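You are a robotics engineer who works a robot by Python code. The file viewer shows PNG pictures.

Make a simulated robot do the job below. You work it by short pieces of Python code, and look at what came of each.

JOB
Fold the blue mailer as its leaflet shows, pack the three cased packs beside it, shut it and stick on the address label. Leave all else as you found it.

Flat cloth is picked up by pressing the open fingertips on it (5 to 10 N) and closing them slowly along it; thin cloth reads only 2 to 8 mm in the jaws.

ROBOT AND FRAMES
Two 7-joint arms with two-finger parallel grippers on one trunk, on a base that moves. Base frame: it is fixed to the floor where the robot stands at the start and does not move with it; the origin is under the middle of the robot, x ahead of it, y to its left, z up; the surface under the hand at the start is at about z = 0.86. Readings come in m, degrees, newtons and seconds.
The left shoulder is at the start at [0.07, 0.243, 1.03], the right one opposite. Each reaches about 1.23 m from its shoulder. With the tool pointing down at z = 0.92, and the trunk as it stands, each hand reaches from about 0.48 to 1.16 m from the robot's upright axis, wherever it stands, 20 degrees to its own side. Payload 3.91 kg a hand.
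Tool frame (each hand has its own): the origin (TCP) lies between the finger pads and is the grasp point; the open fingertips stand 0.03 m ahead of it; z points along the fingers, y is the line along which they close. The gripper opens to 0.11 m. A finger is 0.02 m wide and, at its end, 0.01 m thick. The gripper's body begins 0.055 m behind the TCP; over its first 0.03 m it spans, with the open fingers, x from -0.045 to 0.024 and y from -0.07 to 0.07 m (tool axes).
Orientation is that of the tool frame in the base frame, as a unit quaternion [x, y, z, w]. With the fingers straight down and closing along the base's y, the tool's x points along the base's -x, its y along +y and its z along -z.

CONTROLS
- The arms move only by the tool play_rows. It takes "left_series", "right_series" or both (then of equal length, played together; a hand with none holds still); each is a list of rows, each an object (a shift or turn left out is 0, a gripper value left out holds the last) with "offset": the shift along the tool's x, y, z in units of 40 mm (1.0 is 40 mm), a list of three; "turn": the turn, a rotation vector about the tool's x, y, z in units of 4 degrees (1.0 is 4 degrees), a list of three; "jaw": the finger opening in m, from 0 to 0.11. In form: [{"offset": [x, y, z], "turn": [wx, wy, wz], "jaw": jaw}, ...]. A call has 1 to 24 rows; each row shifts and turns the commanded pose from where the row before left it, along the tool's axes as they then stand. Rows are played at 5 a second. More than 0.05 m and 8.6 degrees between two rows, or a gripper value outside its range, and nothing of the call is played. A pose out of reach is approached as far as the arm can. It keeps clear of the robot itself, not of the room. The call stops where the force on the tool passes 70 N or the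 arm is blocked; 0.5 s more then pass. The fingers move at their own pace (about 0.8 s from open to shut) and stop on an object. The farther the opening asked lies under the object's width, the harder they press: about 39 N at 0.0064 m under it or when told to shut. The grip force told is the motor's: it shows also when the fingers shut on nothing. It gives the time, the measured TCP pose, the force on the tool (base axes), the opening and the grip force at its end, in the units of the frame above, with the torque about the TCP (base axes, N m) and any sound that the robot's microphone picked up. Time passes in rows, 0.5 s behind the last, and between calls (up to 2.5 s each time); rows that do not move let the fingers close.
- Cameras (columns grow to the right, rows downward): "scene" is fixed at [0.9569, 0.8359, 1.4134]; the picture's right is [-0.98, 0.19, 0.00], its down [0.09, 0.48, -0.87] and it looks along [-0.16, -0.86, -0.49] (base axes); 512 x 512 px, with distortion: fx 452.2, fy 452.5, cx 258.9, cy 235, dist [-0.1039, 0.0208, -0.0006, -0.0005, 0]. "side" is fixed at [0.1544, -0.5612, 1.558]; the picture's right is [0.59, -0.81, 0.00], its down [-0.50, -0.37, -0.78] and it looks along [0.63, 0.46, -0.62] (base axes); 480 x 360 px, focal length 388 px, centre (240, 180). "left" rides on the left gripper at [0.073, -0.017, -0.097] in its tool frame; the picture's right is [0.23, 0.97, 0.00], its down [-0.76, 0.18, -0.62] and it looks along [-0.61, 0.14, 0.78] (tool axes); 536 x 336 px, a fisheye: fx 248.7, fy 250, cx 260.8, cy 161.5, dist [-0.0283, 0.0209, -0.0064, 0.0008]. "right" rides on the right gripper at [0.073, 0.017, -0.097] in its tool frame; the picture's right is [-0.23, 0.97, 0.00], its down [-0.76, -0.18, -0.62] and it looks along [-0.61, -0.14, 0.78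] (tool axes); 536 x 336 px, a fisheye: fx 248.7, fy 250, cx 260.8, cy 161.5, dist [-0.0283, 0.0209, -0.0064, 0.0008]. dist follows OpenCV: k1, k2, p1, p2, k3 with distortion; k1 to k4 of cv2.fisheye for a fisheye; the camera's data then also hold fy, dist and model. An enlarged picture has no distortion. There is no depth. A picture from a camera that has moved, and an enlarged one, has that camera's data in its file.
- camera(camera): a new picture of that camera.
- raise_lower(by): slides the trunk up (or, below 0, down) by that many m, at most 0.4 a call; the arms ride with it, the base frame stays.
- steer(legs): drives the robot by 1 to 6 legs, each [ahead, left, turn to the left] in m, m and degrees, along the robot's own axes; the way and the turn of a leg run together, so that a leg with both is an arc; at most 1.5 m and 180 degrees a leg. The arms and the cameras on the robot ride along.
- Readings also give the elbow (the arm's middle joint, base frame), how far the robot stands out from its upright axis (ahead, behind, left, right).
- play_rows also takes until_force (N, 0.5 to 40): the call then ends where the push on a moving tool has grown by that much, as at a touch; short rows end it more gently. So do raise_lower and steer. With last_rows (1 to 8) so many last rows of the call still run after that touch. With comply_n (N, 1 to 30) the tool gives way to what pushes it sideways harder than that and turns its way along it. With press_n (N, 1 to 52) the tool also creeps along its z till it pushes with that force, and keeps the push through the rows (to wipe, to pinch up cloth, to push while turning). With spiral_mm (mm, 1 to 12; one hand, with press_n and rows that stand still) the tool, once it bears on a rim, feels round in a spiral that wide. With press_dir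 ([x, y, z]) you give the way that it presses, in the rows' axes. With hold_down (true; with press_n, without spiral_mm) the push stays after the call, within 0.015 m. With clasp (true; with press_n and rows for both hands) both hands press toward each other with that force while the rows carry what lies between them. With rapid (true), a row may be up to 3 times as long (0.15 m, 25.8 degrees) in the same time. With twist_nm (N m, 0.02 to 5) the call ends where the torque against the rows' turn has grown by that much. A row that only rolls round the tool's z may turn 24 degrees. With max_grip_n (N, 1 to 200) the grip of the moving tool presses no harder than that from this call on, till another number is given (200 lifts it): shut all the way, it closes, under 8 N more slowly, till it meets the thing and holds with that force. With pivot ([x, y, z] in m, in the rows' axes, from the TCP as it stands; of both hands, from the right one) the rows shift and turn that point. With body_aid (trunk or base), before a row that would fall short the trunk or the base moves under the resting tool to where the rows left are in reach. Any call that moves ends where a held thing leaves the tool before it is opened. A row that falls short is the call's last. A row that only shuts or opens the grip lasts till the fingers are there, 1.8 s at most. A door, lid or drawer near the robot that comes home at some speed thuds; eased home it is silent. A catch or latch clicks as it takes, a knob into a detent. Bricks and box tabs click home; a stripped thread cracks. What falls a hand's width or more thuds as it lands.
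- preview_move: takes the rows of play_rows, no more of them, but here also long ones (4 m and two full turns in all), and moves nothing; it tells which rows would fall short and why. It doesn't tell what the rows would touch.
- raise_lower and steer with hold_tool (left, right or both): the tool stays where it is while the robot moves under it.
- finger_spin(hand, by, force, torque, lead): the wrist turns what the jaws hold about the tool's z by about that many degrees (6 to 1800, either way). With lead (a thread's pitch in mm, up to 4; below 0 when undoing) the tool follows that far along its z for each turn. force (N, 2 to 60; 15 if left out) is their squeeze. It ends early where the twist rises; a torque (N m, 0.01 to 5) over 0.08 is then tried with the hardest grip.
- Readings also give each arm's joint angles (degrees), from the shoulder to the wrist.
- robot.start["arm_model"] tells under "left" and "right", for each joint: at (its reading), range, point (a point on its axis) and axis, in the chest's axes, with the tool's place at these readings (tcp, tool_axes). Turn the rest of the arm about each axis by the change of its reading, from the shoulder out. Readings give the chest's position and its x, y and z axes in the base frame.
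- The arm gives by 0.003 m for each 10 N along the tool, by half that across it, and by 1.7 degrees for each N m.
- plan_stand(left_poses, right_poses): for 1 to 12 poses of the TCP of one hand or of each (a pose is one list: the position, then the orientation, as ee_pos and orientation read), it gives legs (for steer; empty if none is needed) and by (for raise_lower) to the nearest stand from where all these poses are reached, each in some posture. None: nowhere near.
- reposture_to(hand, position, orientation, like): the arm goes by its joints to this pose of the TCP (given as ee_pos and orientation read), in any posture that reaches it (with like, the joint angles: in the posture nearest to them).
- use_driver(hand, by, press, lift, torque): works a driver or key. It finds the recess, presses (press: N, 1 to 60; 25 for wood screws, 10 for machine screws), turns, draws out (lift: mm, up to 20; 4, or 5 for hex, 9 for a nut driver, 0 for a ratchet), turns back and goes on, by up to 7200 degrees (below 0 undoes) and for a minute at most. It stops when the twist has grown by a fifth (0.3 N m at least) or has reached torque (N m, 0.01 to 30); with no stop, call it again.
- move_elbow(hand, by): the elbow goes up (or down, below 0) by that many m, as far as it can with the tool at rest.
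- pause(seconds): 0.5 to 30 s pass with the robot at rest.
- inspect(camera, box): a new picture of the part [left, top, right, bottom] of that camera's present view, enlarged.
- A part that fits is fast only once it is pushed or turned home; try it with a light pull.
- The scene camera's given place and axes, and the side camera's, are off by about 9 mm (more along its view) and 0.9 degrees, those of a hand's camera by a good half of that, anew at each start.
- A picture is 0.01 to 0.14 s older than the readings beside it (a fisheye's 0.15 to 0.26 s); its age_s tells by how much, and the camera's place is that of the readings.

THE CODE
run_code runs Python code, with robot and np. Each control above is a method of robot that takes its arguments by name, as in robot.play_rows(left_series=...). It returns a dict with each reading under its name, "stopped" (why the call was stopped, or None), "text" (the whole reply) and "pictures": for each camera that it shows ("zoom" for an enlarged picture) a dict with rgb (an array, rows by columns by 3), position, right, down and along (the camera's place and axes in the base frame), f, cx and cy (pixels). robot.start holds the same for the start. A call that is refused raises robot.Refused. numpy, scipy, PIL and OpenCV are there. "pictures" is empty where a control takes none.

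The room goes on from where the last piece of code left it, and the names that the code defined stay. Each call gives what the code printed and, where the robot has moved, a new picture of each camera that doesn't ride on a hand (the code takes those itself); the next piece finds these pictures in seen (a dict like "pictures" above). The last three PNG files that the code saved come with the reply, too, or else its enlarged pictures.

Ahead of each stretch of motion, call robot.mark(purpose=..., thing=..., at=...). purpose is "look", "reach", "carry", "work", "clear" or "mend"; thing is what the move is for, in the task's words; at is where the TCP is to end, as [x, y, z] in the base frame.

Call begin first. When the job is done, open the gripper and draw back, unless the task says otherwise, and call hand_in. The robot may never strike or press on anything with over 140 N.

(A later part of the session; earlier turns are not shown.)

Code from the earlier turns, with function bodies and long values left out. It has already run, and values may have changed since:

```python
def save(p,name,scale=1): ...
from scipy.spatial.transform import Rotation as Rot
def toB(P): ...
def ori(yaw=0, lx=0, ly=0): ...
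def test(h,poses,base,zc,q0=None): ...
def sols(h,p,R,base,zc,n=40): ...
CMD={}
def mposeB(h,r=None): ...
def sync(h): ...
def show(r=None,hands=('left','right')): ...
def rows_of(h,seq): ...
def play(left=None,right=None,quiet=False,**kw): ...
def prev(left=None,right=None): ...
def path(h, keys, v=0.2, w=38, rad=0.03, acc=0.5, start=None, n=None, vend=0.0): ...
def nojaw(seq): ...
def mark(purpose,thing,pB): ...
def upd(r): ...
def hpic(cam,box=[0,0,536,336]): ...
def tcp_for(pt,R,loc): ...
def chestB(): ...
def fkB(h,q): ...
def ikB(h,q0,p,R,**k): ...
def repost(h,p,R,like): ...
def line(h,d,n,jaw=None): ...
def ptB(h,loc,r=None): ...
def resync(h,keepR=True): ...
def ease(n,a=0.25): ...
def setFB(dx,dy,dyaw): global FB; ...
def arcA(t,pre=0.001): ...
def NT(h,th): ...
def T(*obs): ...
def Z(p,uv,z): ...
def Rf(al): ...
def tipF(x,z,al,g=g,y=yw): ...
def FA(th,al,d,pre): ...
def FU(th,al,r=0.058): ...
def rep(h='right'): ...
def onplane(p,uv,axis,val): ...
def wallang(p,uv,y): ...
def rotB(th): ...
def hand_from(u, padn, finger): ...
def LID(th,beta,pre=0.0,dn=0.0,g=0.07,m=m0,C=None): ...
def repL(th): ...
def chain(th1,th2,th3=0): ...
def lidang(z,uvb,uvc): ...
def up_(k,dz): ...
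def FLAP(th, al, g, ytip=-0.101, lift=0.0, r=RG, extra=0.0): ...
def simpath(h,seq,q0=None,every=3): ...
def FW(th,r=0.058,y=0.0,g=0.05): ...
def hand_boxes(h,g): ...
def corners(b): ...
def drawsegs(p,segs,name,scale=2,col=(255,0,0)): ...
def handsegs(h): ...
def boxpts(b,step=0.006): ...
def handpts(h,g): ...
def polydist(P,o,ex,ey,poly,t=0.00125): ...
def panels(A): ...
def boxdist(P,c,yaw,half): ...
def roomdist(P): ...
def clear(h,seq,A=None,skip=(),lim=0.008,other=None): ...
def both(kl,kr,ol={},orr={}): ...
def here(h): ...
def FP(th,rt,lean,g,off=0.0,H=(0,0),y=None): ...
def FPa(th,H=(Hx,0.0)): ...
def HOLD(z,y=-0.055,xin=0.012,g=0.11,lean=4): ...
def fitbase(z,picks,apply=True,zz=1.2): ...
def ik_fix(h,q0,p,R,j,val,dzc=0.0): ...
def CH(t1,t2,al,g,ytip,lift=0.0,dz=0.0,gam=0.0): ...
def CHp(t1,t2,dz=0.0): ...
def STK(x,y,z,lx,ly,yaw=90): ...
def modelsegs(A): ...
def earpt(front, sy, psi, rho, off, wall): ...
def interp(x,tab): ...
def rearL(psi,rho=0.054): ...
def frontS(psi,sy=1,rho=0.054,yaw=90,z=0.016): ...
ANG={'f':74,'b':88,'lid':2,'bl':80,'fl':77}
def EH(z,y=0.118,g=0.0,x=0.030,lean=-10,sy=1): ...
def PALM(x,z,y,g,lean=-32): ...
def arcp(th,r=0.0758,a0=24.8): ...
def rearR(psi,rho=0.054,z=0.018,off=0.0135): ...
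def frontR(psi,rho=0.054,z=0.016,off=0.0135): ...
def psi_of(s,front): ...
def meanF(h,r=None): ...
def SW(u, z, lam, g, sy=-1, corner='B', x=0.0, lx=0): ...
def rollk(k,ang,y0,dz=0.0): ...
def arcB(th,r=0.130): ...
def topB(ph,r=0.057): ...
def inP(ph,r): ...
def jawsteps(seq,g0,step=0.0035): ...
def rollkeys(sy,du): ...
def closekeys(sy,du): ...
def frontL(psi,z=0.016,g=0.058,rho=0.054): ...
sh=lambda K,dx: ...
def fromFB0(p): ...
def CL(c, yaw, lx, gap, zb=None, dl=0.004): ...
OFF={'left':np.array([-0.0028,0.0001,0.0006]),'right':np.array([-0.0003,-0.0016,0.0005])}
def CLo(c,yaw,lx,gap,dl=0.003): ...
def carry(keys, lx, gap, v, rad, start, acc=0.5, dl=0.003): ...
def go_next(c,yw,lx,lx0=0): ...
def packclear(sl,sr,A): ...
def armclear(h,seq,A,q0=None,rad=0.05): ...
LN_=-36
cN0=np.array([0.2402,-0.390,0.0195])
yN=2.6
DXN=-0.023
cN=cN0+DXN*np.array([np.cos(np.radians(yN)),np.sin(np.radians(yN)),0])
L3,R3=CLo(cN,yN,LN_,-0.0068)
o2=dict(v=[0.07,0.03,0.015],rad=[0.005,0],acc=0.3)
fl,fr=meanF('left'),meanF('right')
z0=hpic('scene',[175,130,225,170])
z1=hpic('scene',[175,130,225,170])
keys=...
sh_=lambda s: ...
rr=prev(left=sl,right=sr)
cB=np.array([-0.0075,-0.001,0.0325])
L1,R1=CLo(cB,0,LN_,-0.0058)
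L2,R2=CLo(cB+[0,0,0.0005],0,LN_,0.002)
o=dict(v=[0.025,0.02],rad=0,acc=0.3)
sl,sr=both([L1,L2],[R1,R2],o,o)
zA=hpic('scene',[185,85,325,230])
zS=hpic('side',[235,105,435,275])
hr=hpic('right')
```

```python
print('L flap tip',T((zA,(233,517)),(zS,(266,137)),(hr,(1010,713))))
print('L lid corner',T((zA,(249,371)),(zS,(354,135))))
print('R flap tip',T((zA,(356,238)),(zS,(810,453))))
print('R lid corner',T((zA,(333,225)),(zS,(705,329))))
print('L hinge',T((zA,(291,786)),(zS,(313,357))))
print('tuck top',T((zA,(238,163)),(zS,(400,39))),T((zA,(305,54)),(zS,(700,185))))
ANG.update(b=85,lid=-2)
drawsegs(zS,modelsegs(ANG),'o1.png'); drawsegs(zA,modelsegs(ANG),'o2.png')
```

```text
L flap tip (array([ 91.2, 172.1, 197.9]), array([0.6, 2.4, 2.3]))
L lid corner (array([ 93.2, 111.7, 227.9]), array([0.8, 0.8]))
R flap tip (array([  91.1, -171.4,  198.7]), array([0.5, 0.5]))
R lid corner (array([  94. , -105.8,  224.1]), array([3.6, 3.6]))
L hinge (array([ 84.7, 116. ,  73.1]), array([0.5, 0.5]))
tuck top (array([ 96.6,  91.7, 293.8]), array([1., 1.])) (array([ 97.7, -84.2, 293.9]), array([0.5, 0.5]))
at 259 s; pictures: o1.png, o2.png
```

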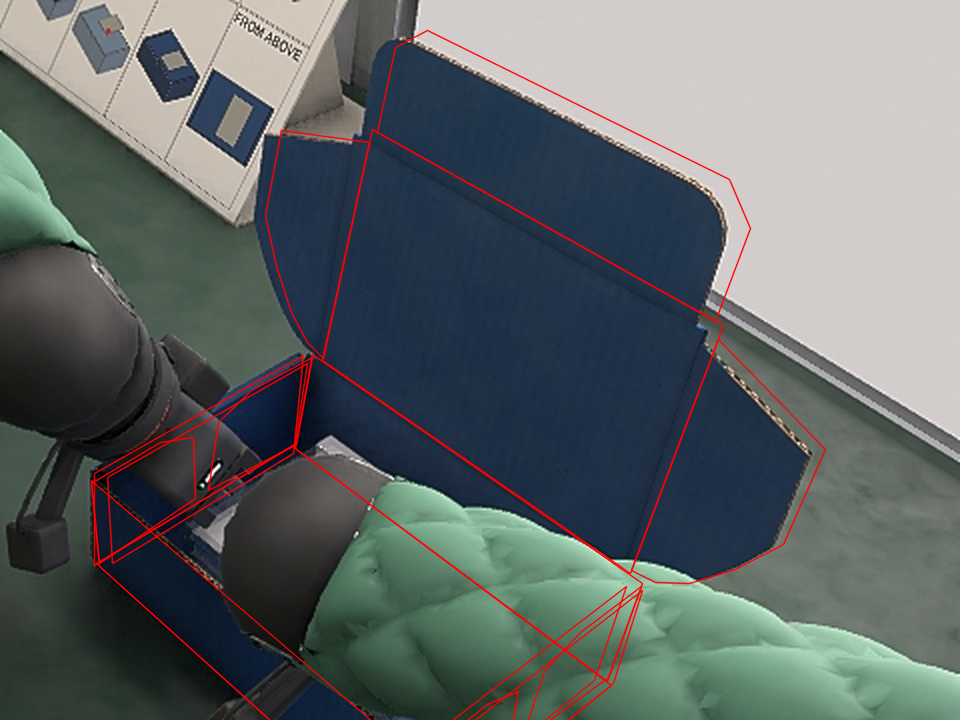

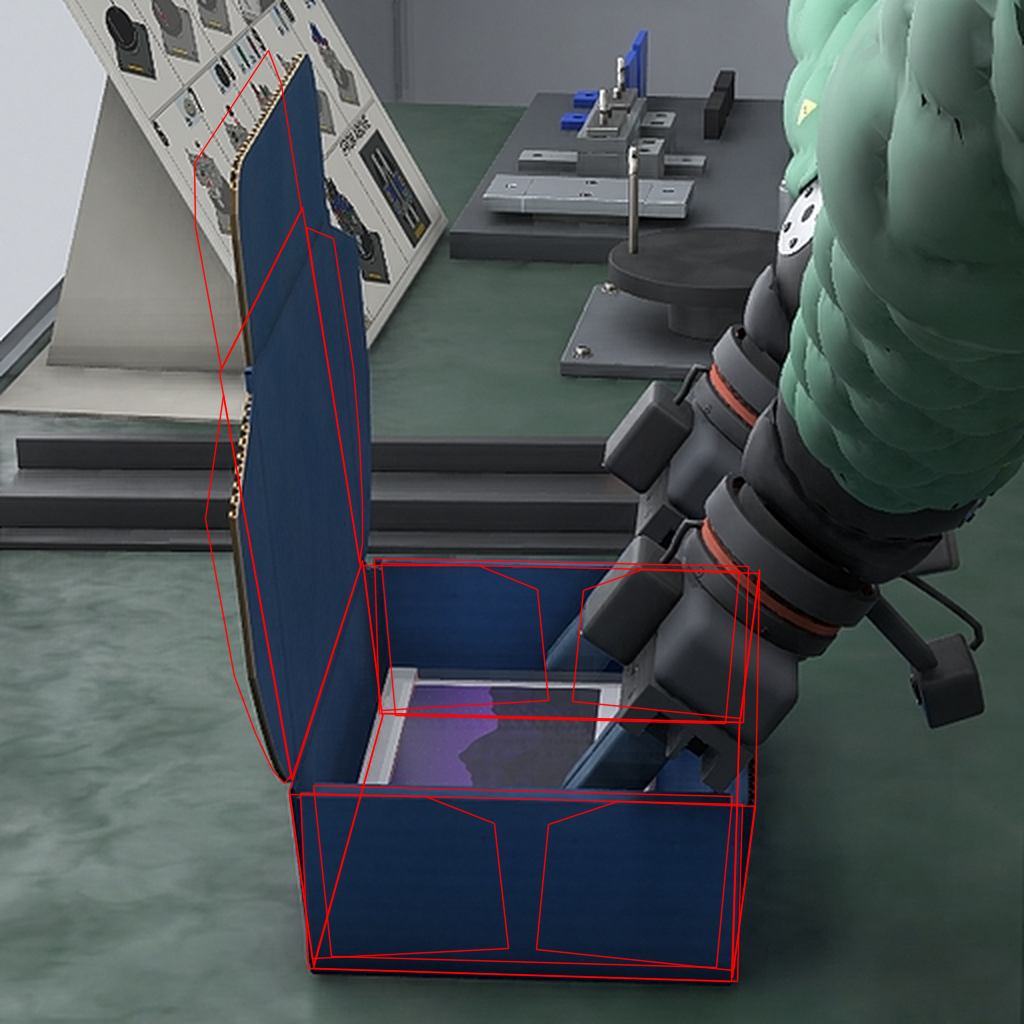

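```python
ANG.update(b=85.8,lid=1.0,tuck=0,dl=0,dr=0); YC=0.001
def RHz(phi,yw=0,pitch=0):
    # tool pointing to -y; camera up at phi=0, toward +x at 90, down at 180; yw swings the hand toward the robot
    t=np.radians(phi); tx=np.array([np.sin(t),0,np.cos(t)]); tz=np.array([0,-1.,0]); R=np.stack([tx,np.cross(tz,tx),tz],1)
    return Rot.from_euler('z',yw,degrees=True).as_matrix()@Rot.from_euler('x',pitch,degrees=True).as_matrix()@R
def dustS(sy,dl,R,a=0.046,b=0.096,A=None,extra=0.0):
    A=dict(ANG if A is None else A); k='l' if sy>0 else 'r'; A['d'+k]=dl; o,ex,ey,_=panels(A)['dust'+k]; A['d'+k]=dl+90; n=panels(A)['dust'+k][1]
    h=0.010*(abs(n@R[:,0])+abs(n@R[:,1]))-0.001
    return (tcp_for(o+[0,YC,0]+ex*a+ey*b-n*(0.00125+h+extra),R,[0,0,0.03]),R,0.0)
def tipk(p,R,g=0.0): return (tcp_for(p,R,[0,0,0.03]),R,g)
t0=CMD['left'][0]+CMD['left'][1]@[0,0,0.03]
kl=[tipk(t0+[-0.006,0,0.068],ori(4,-32,4)),tipk([0.025,0.165,0.135],ori(40,-14,40)),tipk([0.085,0.205,0.165],ori(72,0,68)),tipk([0.113,0.192,0.169],RHz(-4,0,8)),dustS(1,0,RHz(4,0,6),extra=0.008)]
s1=path('left',kl,v=[0.13,0.2,0.2,0.12,0.09],w=41,rad=[0.02,0.04,0.03,0.012])
t1=CMD['right'][0]+CMD['right'][1]@[0,0,0.03]
kr=[tipk(t1+[-0.004,0,0.058],ori(0,-30,0)),tipk([-0.008,-0.1175,0.092],ori(0,-15,-3)),tipk([-0.008,-0.1175,0.074],ori(0,-12,-3))]
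sr1=path('right',kr,v=[0.12,0.08,0.03],w=30,rad=[0.012,0.008])
ks=[dustS(1,d,RHz(f,yw,4)) for d,f,yw in ((0,8,0),(20,18,0),(40,28,0),(60,38,0),(80,49,0),(100,60,2),(120,71,5),(140,81,8),(158,88,8),(173,90,6))]
s2=path('left',ks,v=[0.05]+[0.065]*7+[0.05,0.03],w=41,rad=0.006,start=s1[-1])
HX_,HZ_=0.0847,0.0733
def TK(al,tau,g,yt=0.090,d=0.042,hx=None,dz=0.0):
    hx=HX_ if hx is None else hx; a=np.radians(al); t=np.radians(al-tau)
    c=np.array([hx,yt+YC,HZ_+dz])+0.155*np.array([-np.cos(a),0,np.sin(a)])+d*np.array([-np.cos(t),0,np.sin(t)])
    R=RHz(90+al-tau); return (tcp_for(c,R,[0,0,0.03]),R,g)
kb=[dustS(1,d,RHz(f,yw,3)) for d,f,yw in ((150,98,7),(125,110,5),(100,122,2),(80,132,0))]+[tipk([0.06,0.165,0.225],RHz(160),0.015),TK(93.2,0,0.034,yt=0.125)]
s3=path('left',kb,v=[0.08]*4+[0.12,0.12],w=41,rad=[0.006]*3+[0.012,0.03],start=s2[-1])
print(len(s1),len(sr1),len(s2),len(s3))
clear('left',s1[1:],ANG,skip=('D','H','N'),other=sr1[1:],lim=0.012); clear('right',sr1,ANG,lim=0.006)
clear('left',s2,ANG,skip=('dustl',),other=sr1[-1:],lim=0.02); clear('left',s3[5:],dict(ANG,dl=86),lim=0.015)
q=simpath('left',s1+s2+s3,every=4)
close=[TK(93.2,0,0.034)]+[TK(a,t,0) for a,t in ((85,30),(75,55),(60,80),(45,95),(30,100),(20,96))]
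q=simpath('left',path('left',close,start=s3[-1]),q0=q,every=4)
```

```text
23 11 17 15
clear left {'dustl/fing': (np.float64(7.4), 21), 'dustl/tip': (np.float64(6.9), 21), 'earfl/fing': (np.float64(9.7), 0), 'inl/fing': (np.float64(5.8), 0), 'inl/tip': (np.float64(10.6), 0)}
clear right {'inr/fing': (np.float64(4.9), 0), 'inr/tip': (np.float64(-1.2), 10), 'outr/tip': (np.float64(-1.0), 10)}
clear left {'lid/fing': (np.float64(5.7), 16), 'lid/tip': (np.float64(4.2), 16)}
clear left {'dustl/tip': (np.float64(-1.2), 0)}
0 [-25.  92.  64.] [  85   48 -118  124 -151   68  -78] err 0 0 elb [-0.2   0.54  0.44] wr [-0.14  0.09  0.22]
4 [-22. 108. 133.] [  77   57  -99  126 -135   64  -86] err 0 0 elb [-0.27  0.6   0.41] wr [-0.11  0.14  0.3 ]
8 [  4. 156. 148.] [  69   66  -87  119 -106   48  -92] err 0 0 elb [-0.33  0.65  0.4 ] wr [-0.05  0.24  0.31]
12 [ 38. 197. 162.] [  61   68  -76  108  -67   45 -105] err 0 0 elb [-0.36  0.66  0.38] wr [0.01 0.34 0.29]
16 [ 79. 226. 174.] [  53   64  -66   94  -40   56 -105] err 0 0 elb [-0.35  0.64  0.34] wr [0.08 0.4  0.25]
20 [110. 201. 172.] [ 47  57 -60  87 -24  59 -96] err 0 0 elb [-0.33  0.61  0.29] wr [0.11 0.39 0.19]
24 [101. 187. 171.] [ 45  57 -58  88 -23  58 -90] err 0 0 elb [-0.34  0.6   0.27] wr [0.1  0.38 0.18]
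28 [ 57. 173. 173.] [ 45  60 -63  95 -19  53 -65] err 0 0 elb [-0.36  0.62  0.29] wr [0.06 0.36 0.19]
32 [ 44. 130. 174.] [ 48  60 -68 100 -16  44 -38] err 0 0 elb [-0.35  0.62  0.3 ] wr [0.03 0.32 0.19]
36 [ 62. 101. 173.] [ 51  59 -72 100 -13  37 -16] err 0 0 elb [-0.33  0.61  0.3 ] wr [0.04 0.29 0.19]
40 [ 69.  98. 172.] [ 51  57 -71  99 -15  39 -12] err 0 0 elb [-0.32  0.6   0.3 ] wr [0.05 0.29 0.19]
44 [ 44. 129. 173.] [ 53  61 -75 100 -10  44  10] err 0 0 elb [-0.34  0.62  0.32] wr [0.03 0.32 0.18]
48 [ 53. 176. 202.] [ 57  64 -77  97  -7  53  39] err 0 0 elb [-0.34  0.64  0.35] wr [0.05 0.37 0.21]
52 [ 87. 166. 259.] [ 63  62 -79  95  -5  53  73] err 0 0 elb [-0.32  0.63  0.37] wr [0.09 0.36 0.26]
54 [ 96. 156. 270.] [ 64  61 -79  95  -5  52  80] err 0 0 elb [-0.31  0.62  0.37] wr [0.1  0.35 0.27]
0 [ 96. 148. 270.] [ 64  61 -78  95  -6  52  81] err 0 0 elb [-0.31  0.62  0.36] wr [0.1  0.34 0.27]
4 [ 68. 121. 265.] [ 57  60 -71 100 -11  48  62] err 0 0 elb [-0.32  0.62  0.34] wr [0.07 0.31 0.27]
8 [ 31. 121. 253.] [ 48  61 -62 104 -16  46  34] err 0 0 elb [-0.35  0.63  0.31] wr [0.03 0.31 0.25]
12 [ -2. 121. 227.] [ 39  61 -54 107 -21  46   6] err 0 0 elb [-0.38  0.63  0.28] wr [-0.    0.31  0.23]
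16 [-29. 121. 195.] [ 29  60 -47 109 -26  47 -23] err 0 0 elb [-0.41  0.63  0.25] wr [-0.03  0.31  0.2 ]
20 [-50. 121. 154.] [ 20  57 -40 109 -31  48 -53] err 0 0 elb [-0.44  0.62  0.2 ] wr [-0.05  0.31  0.15]
24 [-69. 121.  92.] [ 12  52 -34 106 -37  52 -80] err 0 0 elb [-0.48  0.59  0.16] wr [-0.07  0.31  0.09]
25 [-71. 121.  86.] [ 12  52 -34 106 -37  52 -82] err 0 0 elb [-0.48  0.59  0.15] wr [-0.07  0.31  0.09]
at 259 s; pictures: none, as the robot has not moved
```

```python
rr=prev(left=s1,right=sr1)
if 'every row' in rr['text']:
    mark('reach','mailer: left dust flap',s1[-1][0])
    r=play(left=nojaw(s1),right=nojaw(sr1)); print(meanF('right'),toB(r['left_elbow']))
    zS=hpic('side',[205,95,435,295]); save(zS,'zS.png',2)
    hl=hpic('left'); save(hl,'hl.png',2)
```

```text
preview: every row is in reach
left p [111.  185.5 167.9] err [ 2.6 -1.4 -3.7] [ 0.   0.7 -0.4] F [ 0.02  0.32 -0.3 ] M [ 0.02  0.03 -0.04] gap 0.0002 grip 27.5 q [  71   60  -95   88   -2   55 -108]
right p [ -14.7 -118.5  108.2] err [-0.4  0.5  4.9] [0.  0.2 0. ] F [-2.61 -0.68 10.4 ] M [0.02 0.13 0.03] gap 0.0 grip 30.2 q [  87   31 -108  112   68  -67   82]
  | left joints allow a turn about the tool's z of: [100.0, -300.0] / right joints allow a turn about the tool's z of: [100.0, -260.0] / stops so far: 1
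[-2.61 -0.68 10.4 ] [-0.29355244  0.61202331  0.3854    ]
at 265 s; pictures: scene, side, zS.png, hl.png
```

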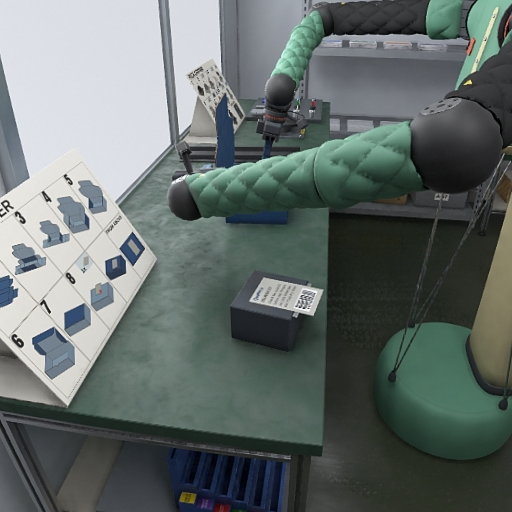

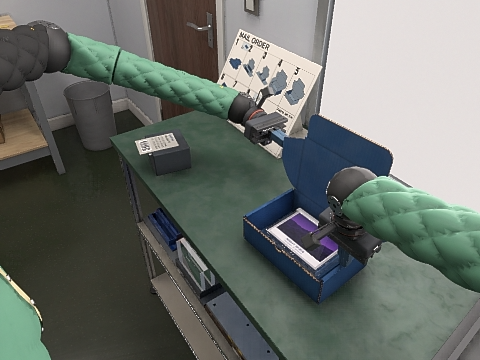

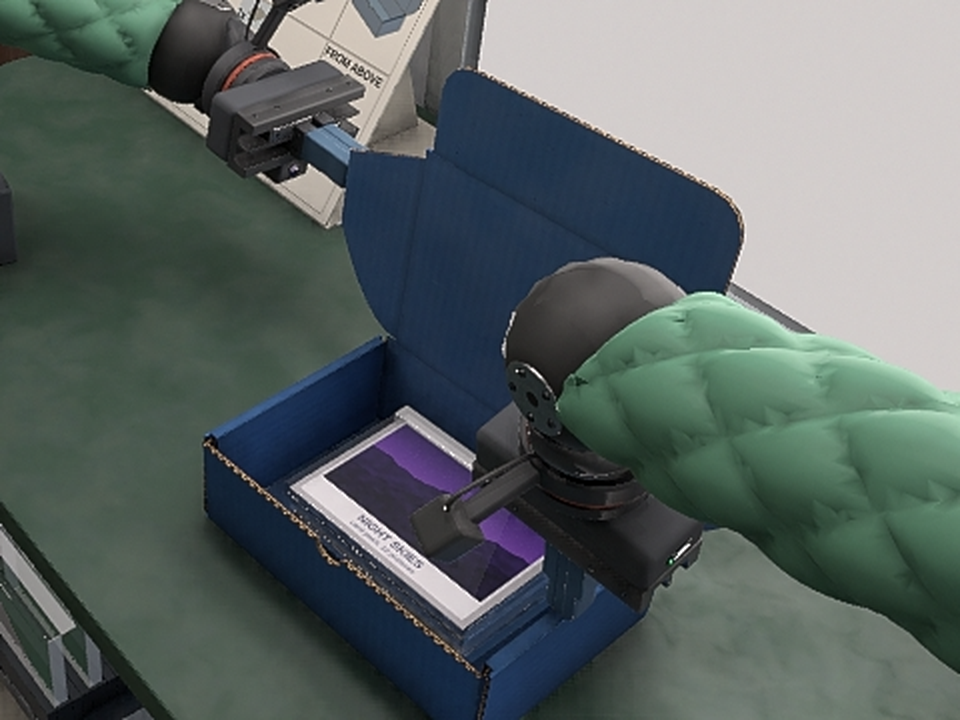

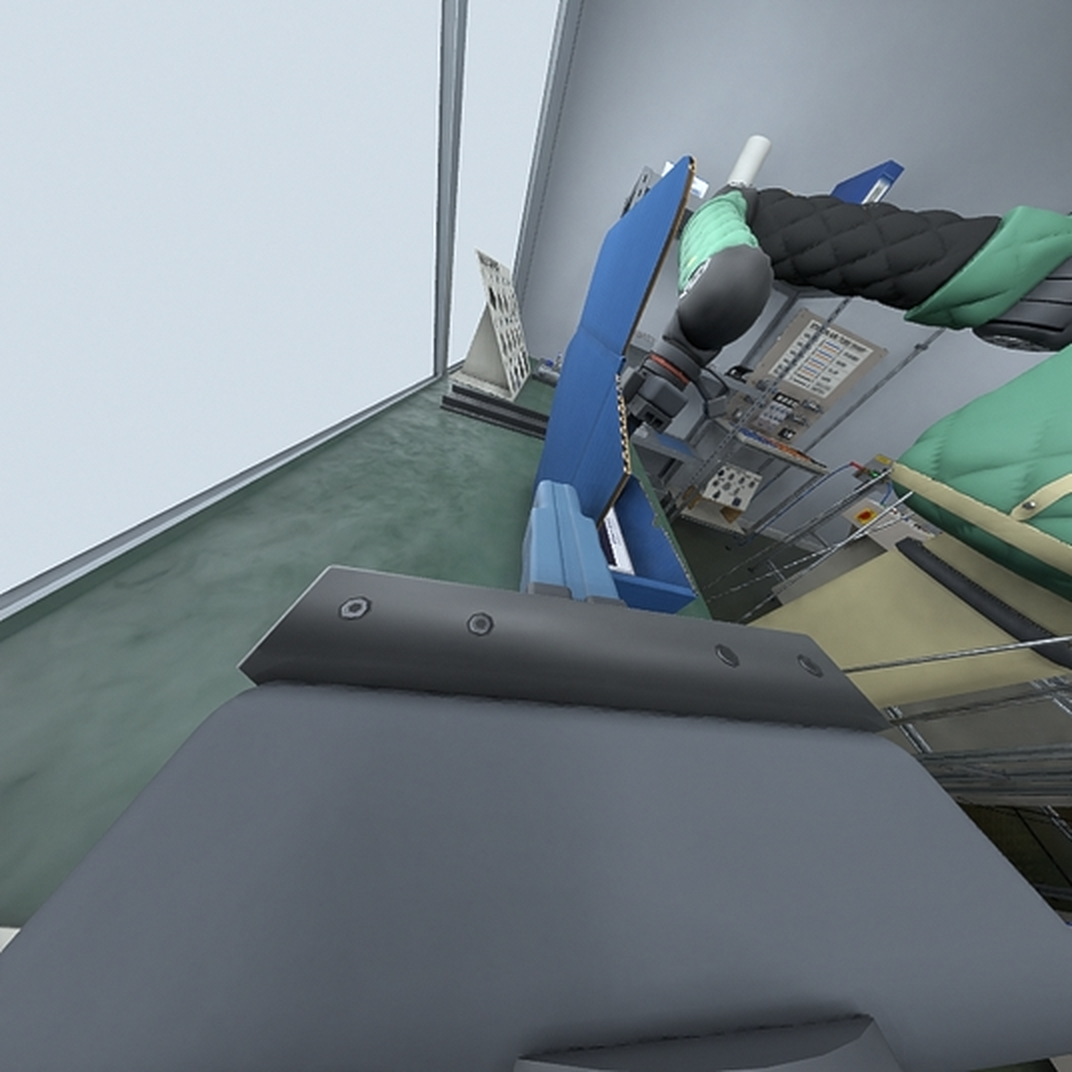

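```python
EL=np.array([-0.0025,0.001,0.003])
def bias(d): t=np.radians(d); return np.array([-0.010*np.sin(2*t) if d<90 else -0.005*np.cos(t),0,0])
def dl_(d,f,yw,pt): k=dustS(1,d,RHz(f,yw,pt)); return (k[0]+EL+bias(d),k[1],0.0)
ks=[dl_(d,f,yw,4) for d,f,yw in ((0,8,0),(20,18,0),(40,28,0),(60,38,0),(80,49,0),(100,60,2),(120,71,5),(140,81,8),(158,88,8),(171,90,6))]
s2=path('left',ks,v=[0.05]+[0.065]*7+[0.05,0.03],w=41,rad=0.006)
mark('work','mailer: left dust flap',s2[-1][0])
r=play(left=nojaw(s2+s2[-1:]*2)); print(meanF('left'),meanF('right'),np.round(ptB('left',[0.01,0,0.03])*1000,1))
zS=hpic('side',[245,105,365,215]); save(zS,'zS.png',2)
hr=hpic('right'); save(hr,'hr.png',2)
zA=hpic('scene',[195,115,295,230]); save(zA,'zA.png',2)
```

```text
left p [ 74.9 103.7 176.8] err [2.9 5.7 1.3] [-0.1 -0.1 -0.1] F [ 5.67 16.35  6.2 ] M [-0.22 -0.32 -0.23] gap 0.0002 grip 26.8 q [  81   58 -110   99   18   41  -39]
right p [ -15.  -120.3  107.8] err [-0.8 -1.2  4.5] [-0.9  0.5 -0.2] F [ -1.09 -10.51   8.7 ] M [-0.43  0.06  0.02] gap 0.0 grip 30.7 q [  87   31 -109  112   68  -68   82]
  | left joints allow a turn about the tool's z of: [190.0, -230.0] / stops so far: 1
[ 4.9  17.16  7.04] [ -1.21 -11.52   9.98] [ 87.9  74.9 174.8]
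at 269 s; pictures: scene, side, zS.png, hr.png, zA.png
```

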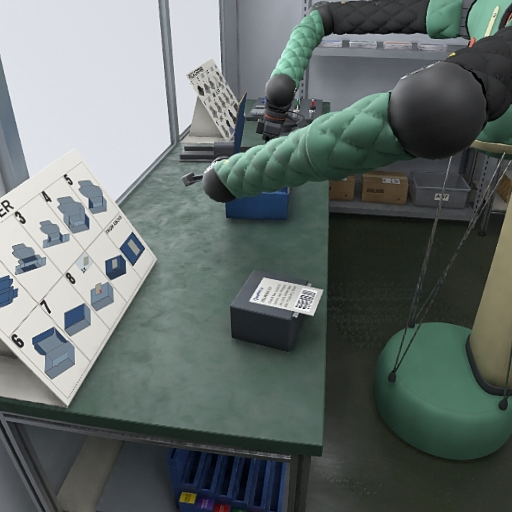

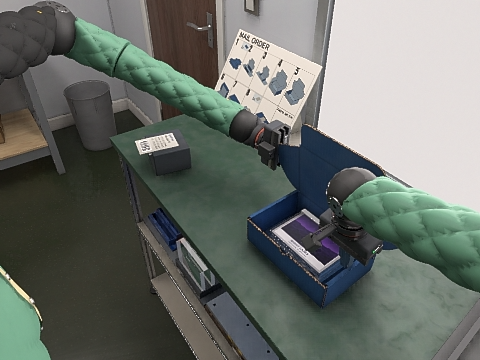

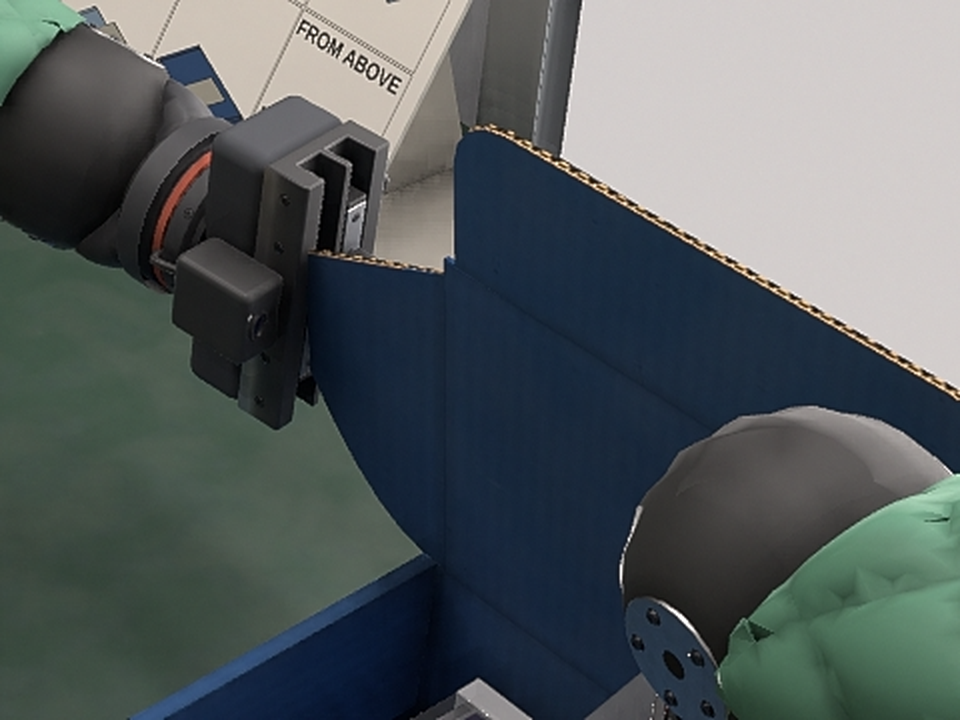

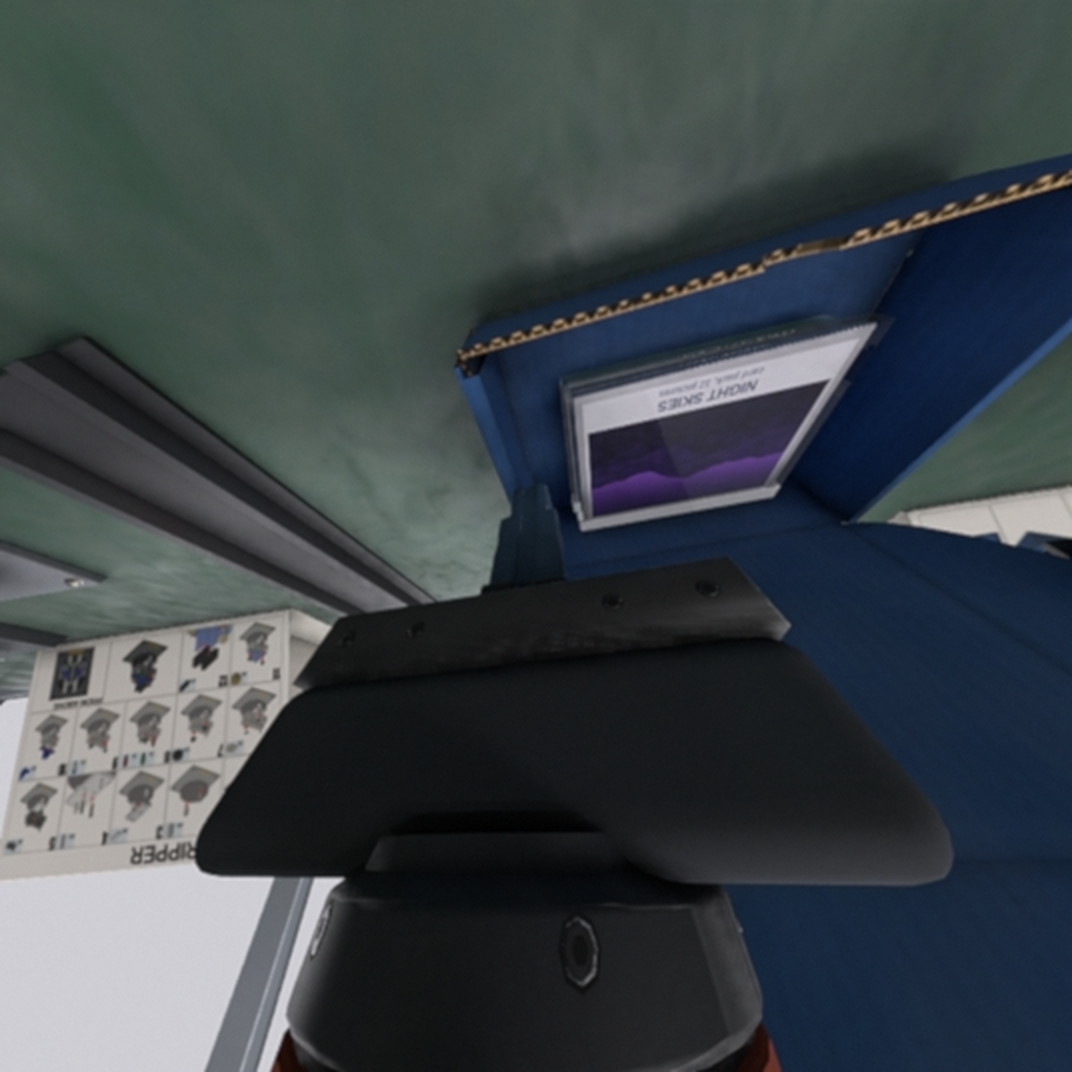

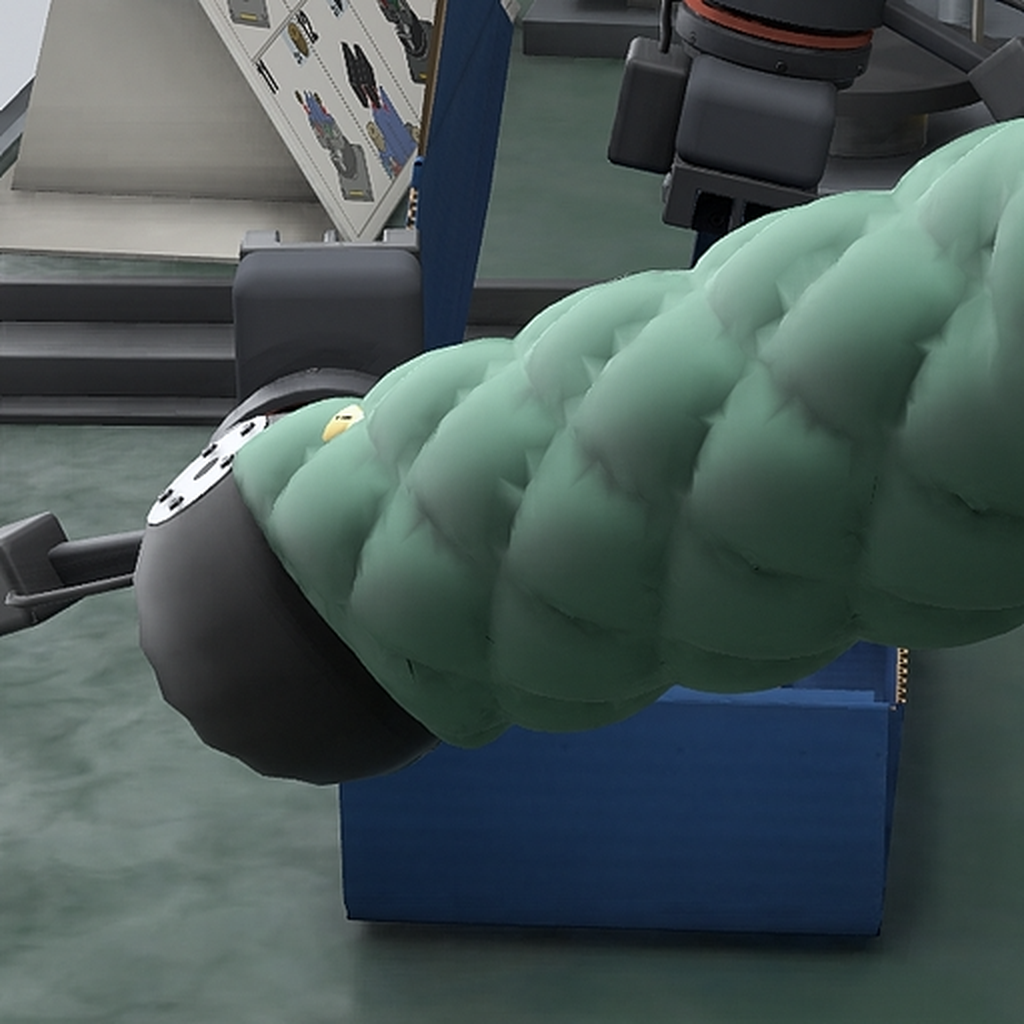

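```python
p,R=CMD['left']
seq=nojaw(path('left',[(p+[0.002,0.020,0],R),(p+[0.012,0.034,0],R)],v=[0.025,0.04],rad=0.005,acc=0.3))
mark('mend','mailer: left dust flap',seq[-1][0])
r=play(left=seq+seq[-1:]*2); print(meanF('left'),meanF('right'),np.round(ptB('left',[0,0,0.03])*1000,1))
zS=hpic('side',[225,105,425,315]); save(zS,'zS.png',2)
hr=hpic('right'); save(hr,'hr.png',2)
hl=hpic('left'); save(hl,'hl.png',2)
zA=hpic('scene',[195,85,315,230])
```

```text
left p [ 86.  130.9 173.3] err [ 2.  -1.  -2.2] [ 0.2  0.3 -0. ] F [-0.95  0.48  0.  ] M [ 0.03 -0.02  0.  ] gap 0.0002 grip 27.2 q [  82   59 -112   97   18   44  -37]
right p [ -15.  -118.2  107.2] err [-0.7  0.9  3.9] [-0.1  0.3  0.1] F [-1.84 -0.89  9.4 ] M [-0.09  0.09 -0.02] gap 0.0 grip 30.7 q [  87   31 -108  112   68  -68   82]
  | left joints allow a turn about the tool's z of: [190.0, -230.0] / stops so far: 1
[-0.17  0.38  0.35] [-1.96 -1.06  9.1 ] [ 89.1 101.2 171.1]
at 271 s; pictures: scene, side, zS.png, hr.png, hl.png
```

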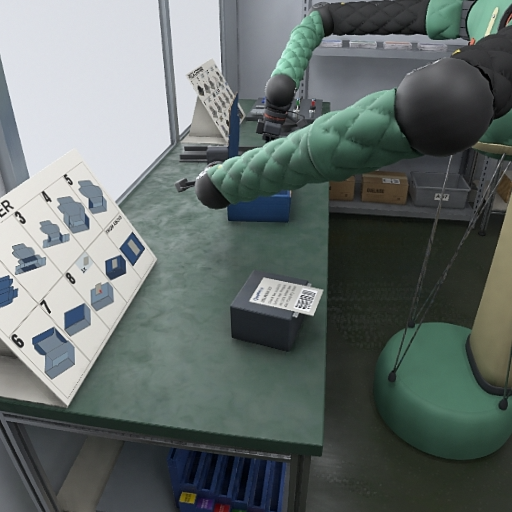

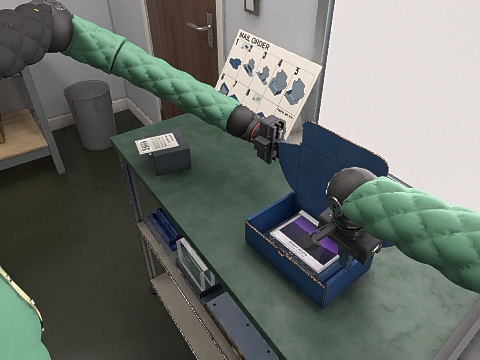

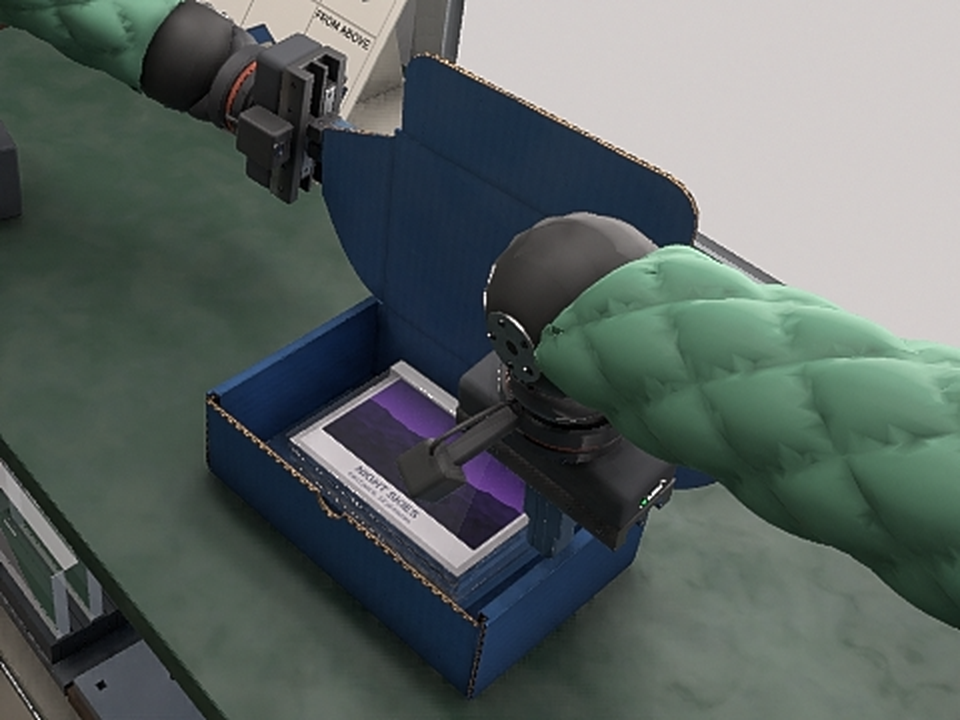

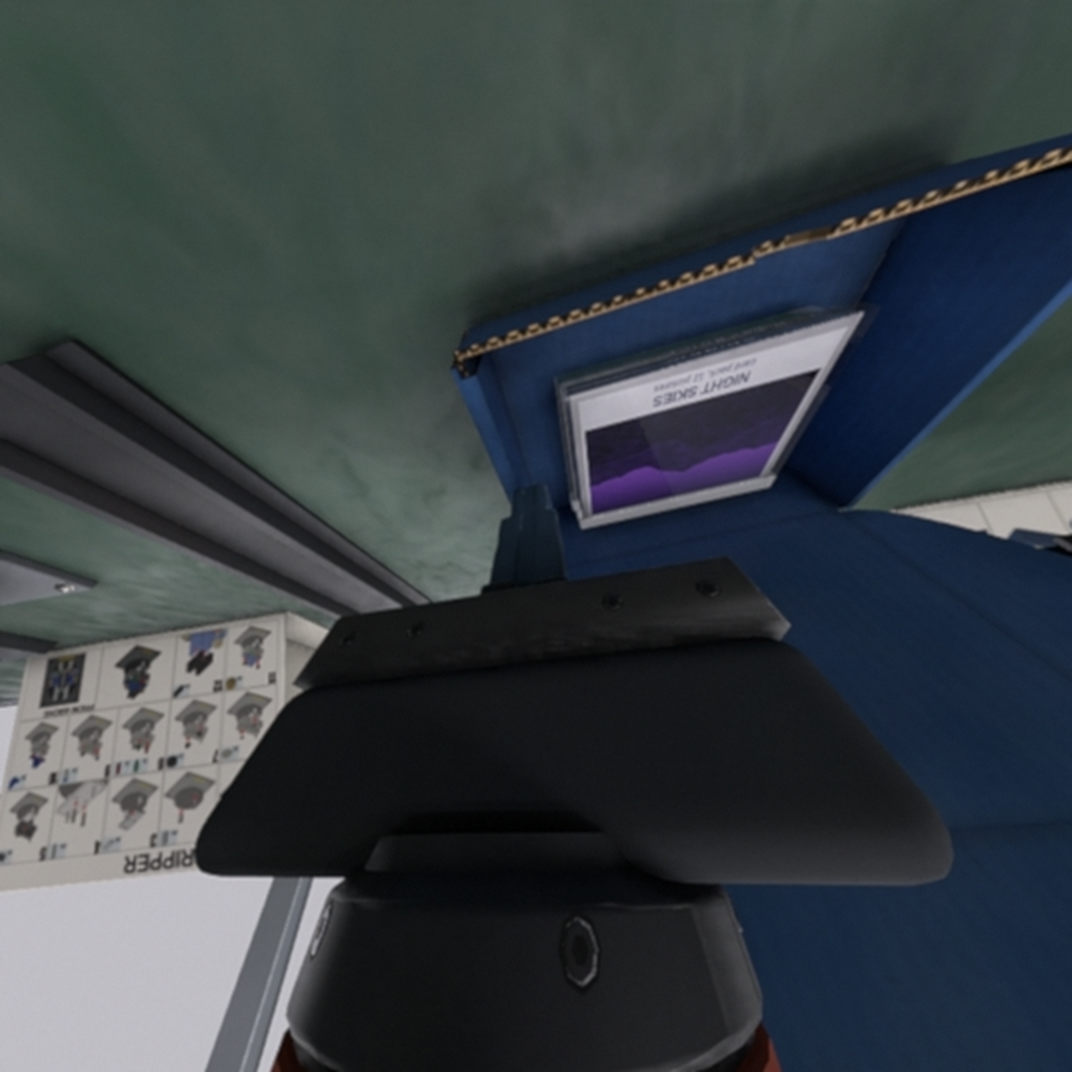

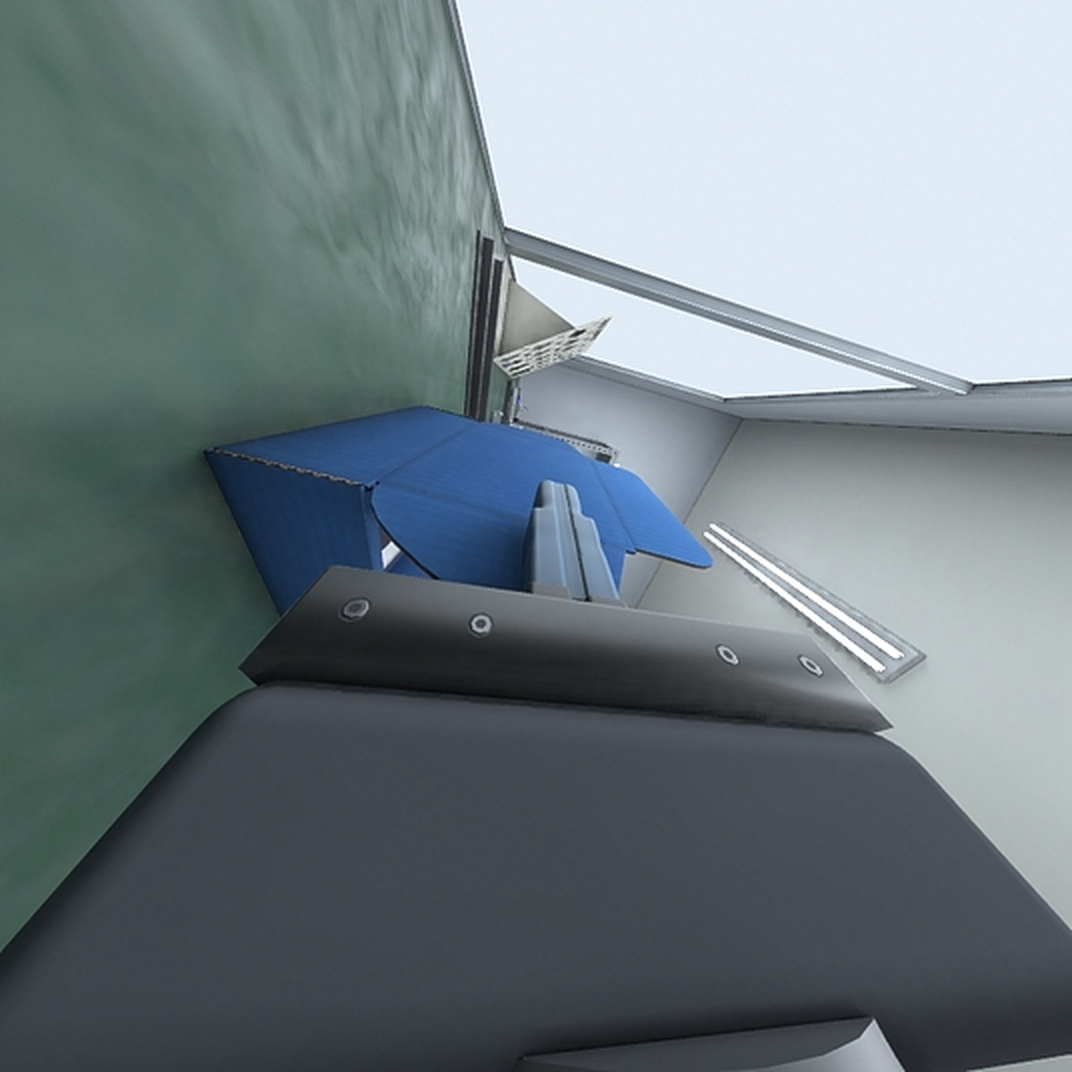

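```python
save(zA,'zA.png',2)
print('bottom',Z(zS,(210,470),0),Z(zS,(472,697),0),Z(zS,(631,560),0),Z(hl,(204,451),0),Z(hl,(428,405),0))
print('top FL',Z(zS,(208,394),73),'FR',T((zS,(484,619)),(hr,(456,362))))
print('lid corner L',T((zS,(396,129)),(hl,(636,552))),'hinge L',T((zS,(380,300)),(hl,(372,485)),(hr,(842,508))))
print('flap tip L',onplane(zS,(324,128),1,0.165)*1000)
h1=hpic('left',[150,60,400,260]); save(h1,'h1.png',2)
z1=hpic('side',[280,110,420,250]); save(z1,'z1.png',2)
```

```text
bottom [-83.9 108.2   0. ] [ -78.2 -131.2    0. ] [  80.9 -128.1    0. ] [ 71.9 107.2   0. ] [  75.6 -154.4    0. ]
top FL [-84.2 110.6  73. ] FR (array([ -82.5, -129.2,   77.2]), array([1.4, 1.4]))
lid corner L (array([ 69.8, 104.3, 225.4]), array([0.3, 0.3])) hinge L (array([ 71.4, 103.4,  76.5]), array([0.9, 1.3, 2. ]))
flap tip L [ 64.45484649 165.         197.57436765]
at 271 s; pictures: zA.png, h1.png, z1.png
```

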